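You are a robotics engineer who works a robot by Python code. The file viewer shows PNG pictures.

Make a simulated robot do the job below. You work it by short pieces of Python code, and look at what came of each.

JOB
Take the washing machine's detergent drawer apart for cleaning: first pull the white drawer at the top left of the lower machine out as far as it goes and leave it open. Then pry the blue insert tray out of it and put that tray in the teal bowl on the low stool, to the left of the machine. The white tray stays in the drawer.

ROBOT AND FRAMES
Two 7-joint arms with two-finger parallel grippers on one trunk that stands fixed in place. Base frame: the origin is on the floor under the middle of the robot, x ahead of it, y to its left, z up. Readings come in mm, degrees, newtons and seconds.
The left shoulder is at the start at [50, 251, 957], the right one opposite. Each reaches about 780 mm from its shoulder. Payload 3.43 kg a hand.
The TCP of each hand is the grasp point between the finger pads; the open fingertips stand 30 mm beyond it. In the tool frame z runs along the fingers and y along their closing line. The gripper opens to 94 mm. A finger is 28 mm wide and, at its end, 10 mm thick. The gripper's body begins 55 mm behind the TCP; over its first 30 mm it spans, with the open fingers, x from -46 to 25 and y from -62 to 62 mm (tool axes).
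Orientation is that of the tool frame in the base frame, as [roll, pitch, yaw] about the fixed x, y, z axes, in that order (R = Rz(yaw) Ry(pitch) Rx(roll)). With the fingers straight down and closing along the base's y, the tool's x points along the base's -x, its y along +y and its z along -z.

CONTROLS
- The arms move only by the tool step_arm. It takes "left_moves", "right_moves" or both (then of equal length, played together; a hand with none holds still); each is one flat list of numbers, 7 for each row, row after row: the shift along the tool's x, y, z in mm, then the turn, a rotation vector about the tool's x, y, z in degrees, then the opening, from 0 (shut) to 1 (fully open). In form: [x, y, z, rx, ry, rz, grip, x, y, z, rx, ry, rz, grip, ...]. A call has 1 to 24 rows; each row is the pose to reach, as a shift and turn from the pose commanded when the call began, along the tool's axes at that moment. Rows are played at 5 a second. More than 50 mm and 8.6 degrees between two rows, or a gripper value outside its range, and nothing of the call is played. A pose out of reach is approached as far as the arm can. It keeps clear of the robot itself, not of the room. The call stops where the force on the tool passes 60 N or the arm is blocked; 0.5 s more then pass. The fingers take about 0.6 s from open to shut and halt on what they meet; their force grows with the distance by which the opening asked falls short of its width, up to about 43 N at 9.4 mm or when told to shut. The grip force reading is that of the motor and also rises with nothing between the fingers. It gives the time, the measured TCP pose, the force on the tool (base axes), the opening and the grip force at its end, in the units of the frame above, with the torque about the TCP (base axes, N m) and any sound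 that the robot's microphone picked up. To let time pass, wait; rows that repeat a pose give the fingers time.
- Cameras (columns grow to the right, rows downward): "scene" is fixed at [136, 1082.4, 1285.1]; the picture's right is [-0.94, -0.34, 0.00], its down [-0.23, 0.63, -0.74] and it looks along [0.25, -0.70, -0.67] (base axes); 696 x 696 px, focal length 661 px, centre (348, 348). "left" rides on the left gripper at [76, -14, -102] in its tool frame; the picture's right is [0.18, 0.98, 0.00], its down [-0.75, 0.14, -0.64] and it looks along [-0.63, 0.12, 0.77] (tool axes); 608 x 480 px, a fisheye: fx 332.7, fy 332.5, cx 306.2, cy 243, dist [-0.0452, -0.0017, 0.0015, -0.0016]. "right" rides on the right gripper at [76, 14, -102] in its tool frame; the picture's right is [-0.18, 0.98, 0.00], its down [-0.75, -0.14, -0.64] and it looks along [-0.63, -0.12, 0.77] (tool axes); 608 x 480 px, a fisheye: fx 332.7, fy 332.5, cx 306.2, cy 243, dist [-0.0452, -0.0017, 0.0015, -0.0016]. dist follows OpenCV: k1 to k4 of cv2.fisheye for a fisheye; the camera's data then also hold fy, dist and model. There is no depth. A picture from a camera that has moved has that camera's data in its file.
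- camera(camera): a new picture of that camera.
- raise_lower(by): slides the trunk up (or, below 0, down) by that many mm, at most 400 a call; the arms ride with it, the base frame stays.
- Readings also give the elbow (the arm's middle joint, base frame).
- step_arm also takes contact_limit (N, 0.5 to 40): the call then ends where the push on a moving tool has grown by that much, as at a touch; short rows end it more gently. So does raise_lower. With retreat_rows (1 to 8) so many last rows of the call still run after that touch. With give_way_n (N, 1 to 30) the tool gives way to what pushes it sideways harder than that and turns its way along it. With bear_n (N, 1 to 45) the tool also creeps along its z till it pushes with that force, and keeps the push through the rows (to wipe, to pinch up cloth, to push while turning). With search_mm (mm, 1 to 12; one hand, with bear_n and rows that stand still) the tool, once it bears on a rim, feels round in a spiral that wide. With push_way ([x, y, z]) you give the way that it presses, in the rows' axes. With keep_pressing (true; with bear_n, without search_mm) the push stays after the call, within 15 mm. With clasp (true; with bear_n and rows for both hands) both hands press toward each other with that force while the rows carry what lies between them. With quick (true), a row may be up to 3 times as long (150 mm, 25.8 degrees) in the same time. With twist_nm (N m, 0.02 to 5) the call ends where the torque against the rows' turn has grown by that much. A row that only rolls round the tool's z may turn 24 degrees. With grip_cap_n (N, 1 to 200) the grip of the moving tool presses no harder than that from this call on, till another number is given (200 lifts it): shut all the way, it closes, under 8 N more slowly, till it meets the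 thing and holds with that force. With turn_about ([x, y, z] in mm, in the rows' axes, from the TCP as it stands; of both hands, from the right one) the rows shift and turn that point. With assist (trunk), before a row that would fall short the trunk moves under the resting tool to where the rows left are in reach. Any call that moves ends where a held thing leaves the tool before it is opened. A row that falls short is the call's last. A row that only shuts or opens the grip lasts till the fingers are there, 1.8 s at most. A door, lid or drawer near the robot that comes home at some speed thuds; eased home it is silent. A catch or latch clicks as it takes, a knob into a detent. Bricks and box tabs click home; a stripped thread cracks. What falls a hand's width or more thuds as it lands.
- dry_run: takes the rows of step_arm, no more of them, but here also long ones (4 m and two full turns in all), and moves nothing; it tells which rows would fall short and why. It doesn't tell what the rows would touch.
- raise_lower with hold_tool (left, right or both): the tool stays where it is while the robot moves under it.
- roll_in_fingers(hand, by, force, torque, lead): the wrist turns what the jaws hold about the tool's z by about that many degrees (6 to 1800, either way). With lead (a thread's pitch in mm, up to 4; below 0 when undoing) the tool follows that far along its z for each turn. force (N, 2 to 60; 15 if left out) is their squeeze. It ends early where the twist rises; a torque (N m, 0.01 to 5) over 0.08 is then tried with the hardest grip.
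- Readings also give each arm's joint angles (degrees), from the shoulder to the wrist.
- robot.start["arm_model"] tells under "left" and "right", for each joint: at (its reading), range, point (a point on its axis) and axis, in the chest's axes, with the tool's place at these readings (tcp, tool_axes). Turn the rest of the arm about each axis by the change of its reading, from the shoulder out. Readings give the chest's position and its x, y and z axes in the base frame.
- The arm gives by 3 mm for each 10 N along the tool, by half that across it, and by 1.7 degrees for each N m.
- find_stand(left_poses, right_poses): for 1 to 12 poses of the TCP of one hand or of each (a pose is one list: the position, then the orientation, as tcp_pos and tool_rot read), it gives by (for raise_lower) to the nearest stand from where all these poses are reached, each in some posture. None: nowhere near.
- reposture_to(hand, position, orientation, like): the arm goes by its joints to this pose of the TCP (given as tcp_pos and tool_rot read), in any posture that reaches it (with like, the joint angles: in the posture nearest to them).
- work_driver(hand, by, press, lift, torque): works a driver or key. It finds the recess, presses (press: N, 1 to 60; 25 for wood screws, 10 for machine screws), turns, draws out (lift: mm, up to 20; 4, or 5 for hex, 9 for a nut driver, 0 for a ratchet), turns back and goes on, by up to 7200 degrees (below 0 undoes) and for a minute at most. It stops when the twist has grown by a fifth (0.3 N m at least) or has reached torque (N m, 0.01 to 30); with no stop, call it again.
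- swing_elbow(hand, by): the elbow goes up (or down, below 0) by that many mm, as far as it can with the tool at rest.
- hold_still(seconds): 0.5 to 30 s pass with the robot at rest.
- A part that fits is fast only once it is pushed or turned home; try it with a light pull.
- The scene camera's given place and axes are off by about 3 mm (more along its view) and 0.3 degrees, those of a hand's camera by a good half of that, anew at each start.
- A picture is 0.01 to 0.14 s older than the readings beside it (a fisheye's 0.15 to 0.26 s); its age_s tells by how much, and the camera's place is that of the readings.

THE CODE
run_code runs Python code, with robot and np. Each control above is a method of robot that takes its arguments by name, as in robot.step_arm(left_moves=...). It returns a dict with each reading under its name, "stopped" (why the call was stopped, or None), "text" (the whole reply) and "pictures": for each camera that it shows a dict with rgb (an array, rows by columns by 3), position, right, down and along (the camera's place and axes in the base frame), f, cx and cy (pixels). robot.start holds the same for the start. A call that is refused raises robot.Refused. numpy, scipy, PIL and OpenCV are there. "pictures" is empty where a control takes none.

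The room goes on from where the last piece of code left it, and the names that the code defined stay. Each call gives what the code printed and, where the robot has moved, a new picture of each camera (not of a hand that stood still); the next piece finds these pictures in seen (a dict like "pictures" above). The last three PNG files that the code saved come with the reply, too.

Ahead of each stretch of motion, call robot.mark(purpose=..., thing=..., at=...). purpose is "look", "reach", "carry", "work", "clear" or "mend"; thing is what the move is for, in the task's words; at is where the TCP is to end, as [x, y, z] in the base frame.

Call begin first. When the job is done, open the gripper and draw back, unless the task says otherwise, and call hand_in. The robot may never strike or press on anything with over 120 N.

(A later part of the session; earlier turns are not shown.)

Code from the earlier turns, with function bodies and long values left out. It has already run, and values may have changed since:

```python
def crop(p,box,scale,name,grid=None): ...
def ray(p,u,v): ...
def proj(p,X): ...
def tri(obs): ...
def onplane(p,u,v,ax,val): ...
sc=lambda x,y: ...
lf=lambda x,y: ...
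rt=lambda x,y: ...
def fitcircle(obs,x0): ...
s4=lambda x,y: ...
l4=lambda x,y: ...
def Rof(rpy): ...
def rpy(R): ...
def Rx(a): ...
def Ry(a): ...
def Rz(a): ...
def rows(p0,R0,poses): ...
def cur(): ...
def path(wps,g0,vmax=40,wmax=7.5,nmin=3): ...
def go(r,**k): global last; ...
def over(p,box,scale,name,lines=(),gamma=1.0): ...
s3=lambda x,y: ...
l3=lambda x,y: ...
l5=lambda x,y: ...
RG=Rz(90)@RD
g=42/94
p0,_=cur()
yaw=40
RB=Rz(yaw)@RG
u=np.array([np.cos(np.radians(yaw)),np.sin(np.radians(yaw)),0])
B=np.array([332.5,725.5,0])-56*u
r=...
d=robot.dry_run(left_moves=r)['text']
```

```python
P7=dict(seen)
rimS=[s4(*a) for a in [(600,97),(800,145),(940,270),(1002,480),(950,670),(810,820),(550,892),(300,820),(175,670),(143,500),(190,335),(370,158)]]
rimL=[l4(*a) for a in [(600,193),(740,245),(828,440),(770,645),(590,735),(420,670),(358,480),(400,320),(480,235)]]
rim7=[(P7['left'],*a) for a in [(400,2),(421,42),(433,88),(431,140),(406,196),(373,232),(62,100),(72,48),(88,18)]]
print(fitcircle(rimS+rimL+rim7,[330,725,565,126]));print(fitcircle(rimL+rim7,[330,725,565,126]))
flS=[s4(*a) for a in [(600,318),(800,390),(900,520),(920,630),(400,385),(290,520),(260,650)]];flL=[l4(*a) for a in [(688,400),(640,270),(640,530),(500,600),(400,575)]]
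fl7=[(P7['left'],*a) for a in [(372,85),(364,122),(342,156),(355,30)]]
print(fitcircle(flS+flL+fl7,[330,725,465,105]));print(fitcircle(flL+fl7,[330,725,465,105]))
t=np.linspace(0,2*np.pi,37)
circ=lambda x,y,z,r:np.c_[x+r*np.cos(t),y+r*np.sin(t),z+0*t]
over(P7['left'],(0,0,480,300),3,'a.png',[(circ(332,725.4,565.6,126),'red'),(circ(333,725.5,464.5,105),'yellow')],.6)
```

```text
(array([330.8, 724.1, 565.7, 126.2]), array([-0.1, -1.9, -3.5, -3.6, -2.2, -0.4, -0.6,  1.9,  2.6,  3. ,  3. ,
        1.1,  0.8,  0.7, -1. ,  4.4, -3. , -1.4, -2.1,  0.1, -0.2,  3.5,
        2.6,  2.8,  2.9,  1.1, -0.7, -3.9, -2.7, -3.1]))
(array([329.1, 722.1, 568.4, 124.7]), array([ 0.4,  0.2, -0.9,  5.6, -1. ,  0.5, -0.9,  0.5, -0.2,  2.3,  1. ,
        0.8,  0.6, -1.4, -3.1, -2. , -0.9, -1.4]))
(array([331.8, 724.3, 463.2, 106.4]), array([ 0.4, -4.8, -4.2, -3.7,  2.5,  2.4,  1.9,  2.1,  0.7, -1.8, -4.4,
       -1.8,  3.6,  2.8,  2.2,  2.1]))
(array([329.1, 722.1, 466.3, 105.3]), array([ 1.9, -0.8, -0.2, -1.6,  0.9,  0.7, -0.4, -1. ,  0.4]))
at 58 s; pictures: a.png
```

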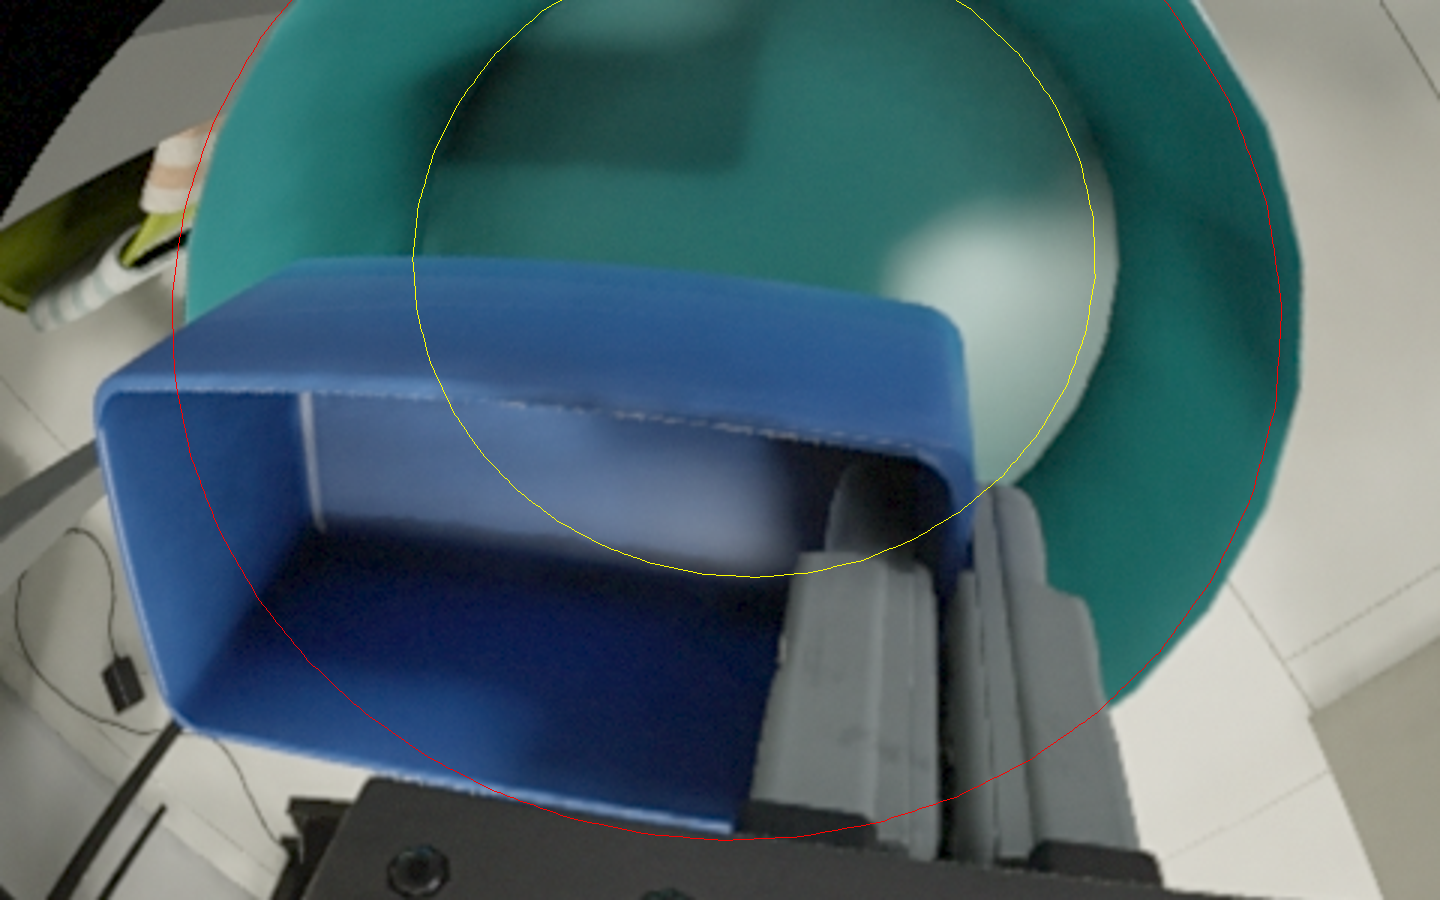

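```python
B=np.array([329.5,722.5,0])-57*u
go(path([(B+[0,0,548],RB,0)],0,vmax=30))
p0,_=cur()
go(rows(p0,RB,[(p0+[0,0,-d],RB,0.0) for d in np.linspace(2.5,30,12)]),contact_limit=3);
```

```text
time_s: 63.2
left_tcp_pos: [285.9, 686.5, 548.3]
left_tool_rot: [179.9, -0.1, -50.2]
left_force: [0.5, 0.0, -0.3]
left_moment: [0.02, -0.01, 0.0]
left_finger_gap: 6.2
left_grip_force: 43.1
left_joint angles: [11.7, 75.7, -38.2, 52.8, 94.4, -60.9, 97.6]
left_elbow: [81.9, 536.3, 876.3]
left joints allow a turn about the tool's z of: [270.0, -70.0]
trunk travel left (down, up): [-173.0, 258.0]
chest position: [0.4, -0.3, 958.1]
time_s: 65.4
left_tcp_pos: [285.8, 687.0, 532.5]
left_tool_rot: [179.9, 0.0, -50.2]
left_force: [-0.4, 0.1, -0.3]
left_moment: [0.02, 0.0, 0.01]
left_finger_gap: 6.2
left_grip_force: 43.0
left_joint angles: [13.3, 72.5, -38.4, 49.1, 92.5, -60.7, 96.0]
left_elbow: [89.9, 532.6, 863.0]
left joints allow a turn about the tool's z of: [260.0, -70.0]
trunk travel left (down, up): [-173.0, 258.0]
chest position: [0.4, -0.3, 958.1]
stopped in row 8 (left hand): the force on the tool changed by as much as was asked; the commanded pose now lies on the row's line, as far along as the tool got
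at 66 s; pictures: scene, left
```

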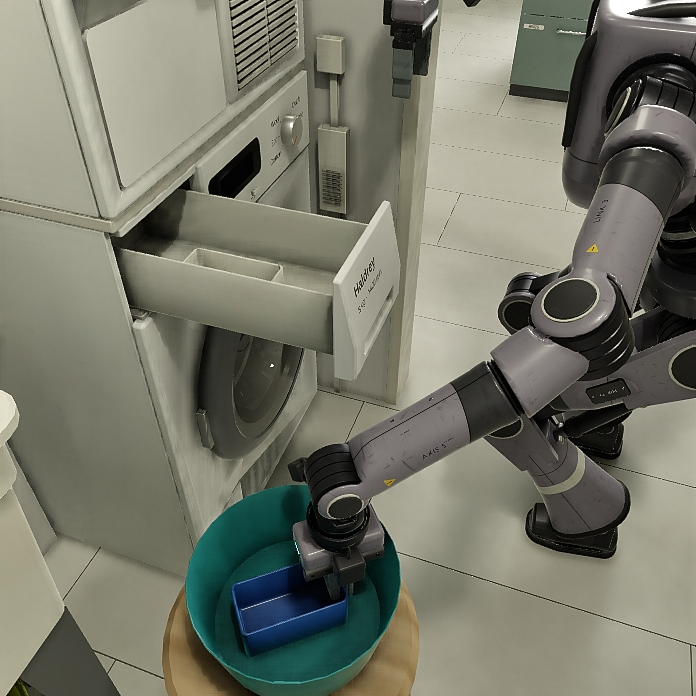

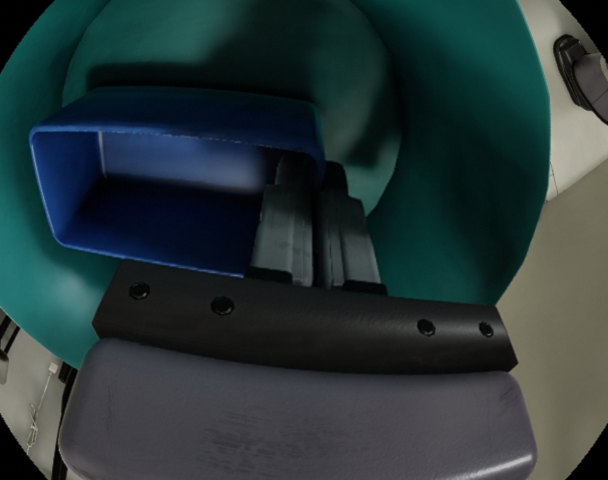

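```python
p0,_=cur();g=36/94
robot.mark(purpose='clear',thing='blue insert tray in the teal bowl',at=[250.,672.,750.])
r=[0,0,0,0,0,0,g]+path([(p0+[0,0,75],RB,g),([250,672,750],RB,1.0)],g,vmax=32)
go(r)
```

```text
time_s: 68.5
left_tcp_pos: [248.6, 668.6, 750.3]
left_tool_rot: [-179.8, -0.3, -49.7]
left_force: [0.6, -0.1, 0.2]
left_moment: [0.0, 0.02, -0.01]
left_finger_gap: 94.0
left_grip_force: 0.1
left_joint angles: [12.5, 116.0, -51.5, 83.6, 124.5, -59.7, 99.4]
left_elbow: [36.3, 528.2, 1073.5]
left joints allow a turn about the tool's z of: [280.0, -90.0]
trunk travel left (down, up): [-173.0, 258.0]
chest position: [0.4, -0.3, 958.1]
at 69 s; pictures: scene, left
```

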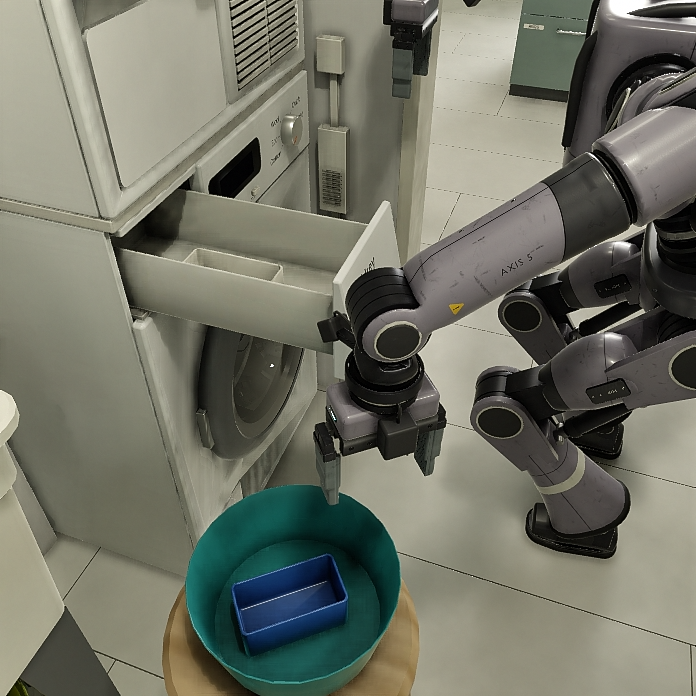

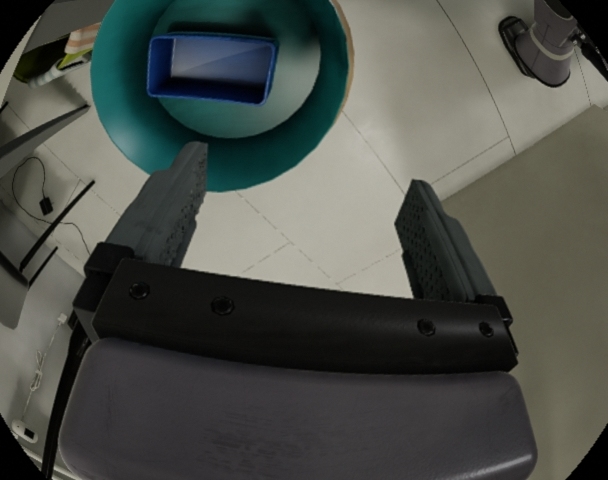

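Request:
hand_in()

```text
Handed in.
```

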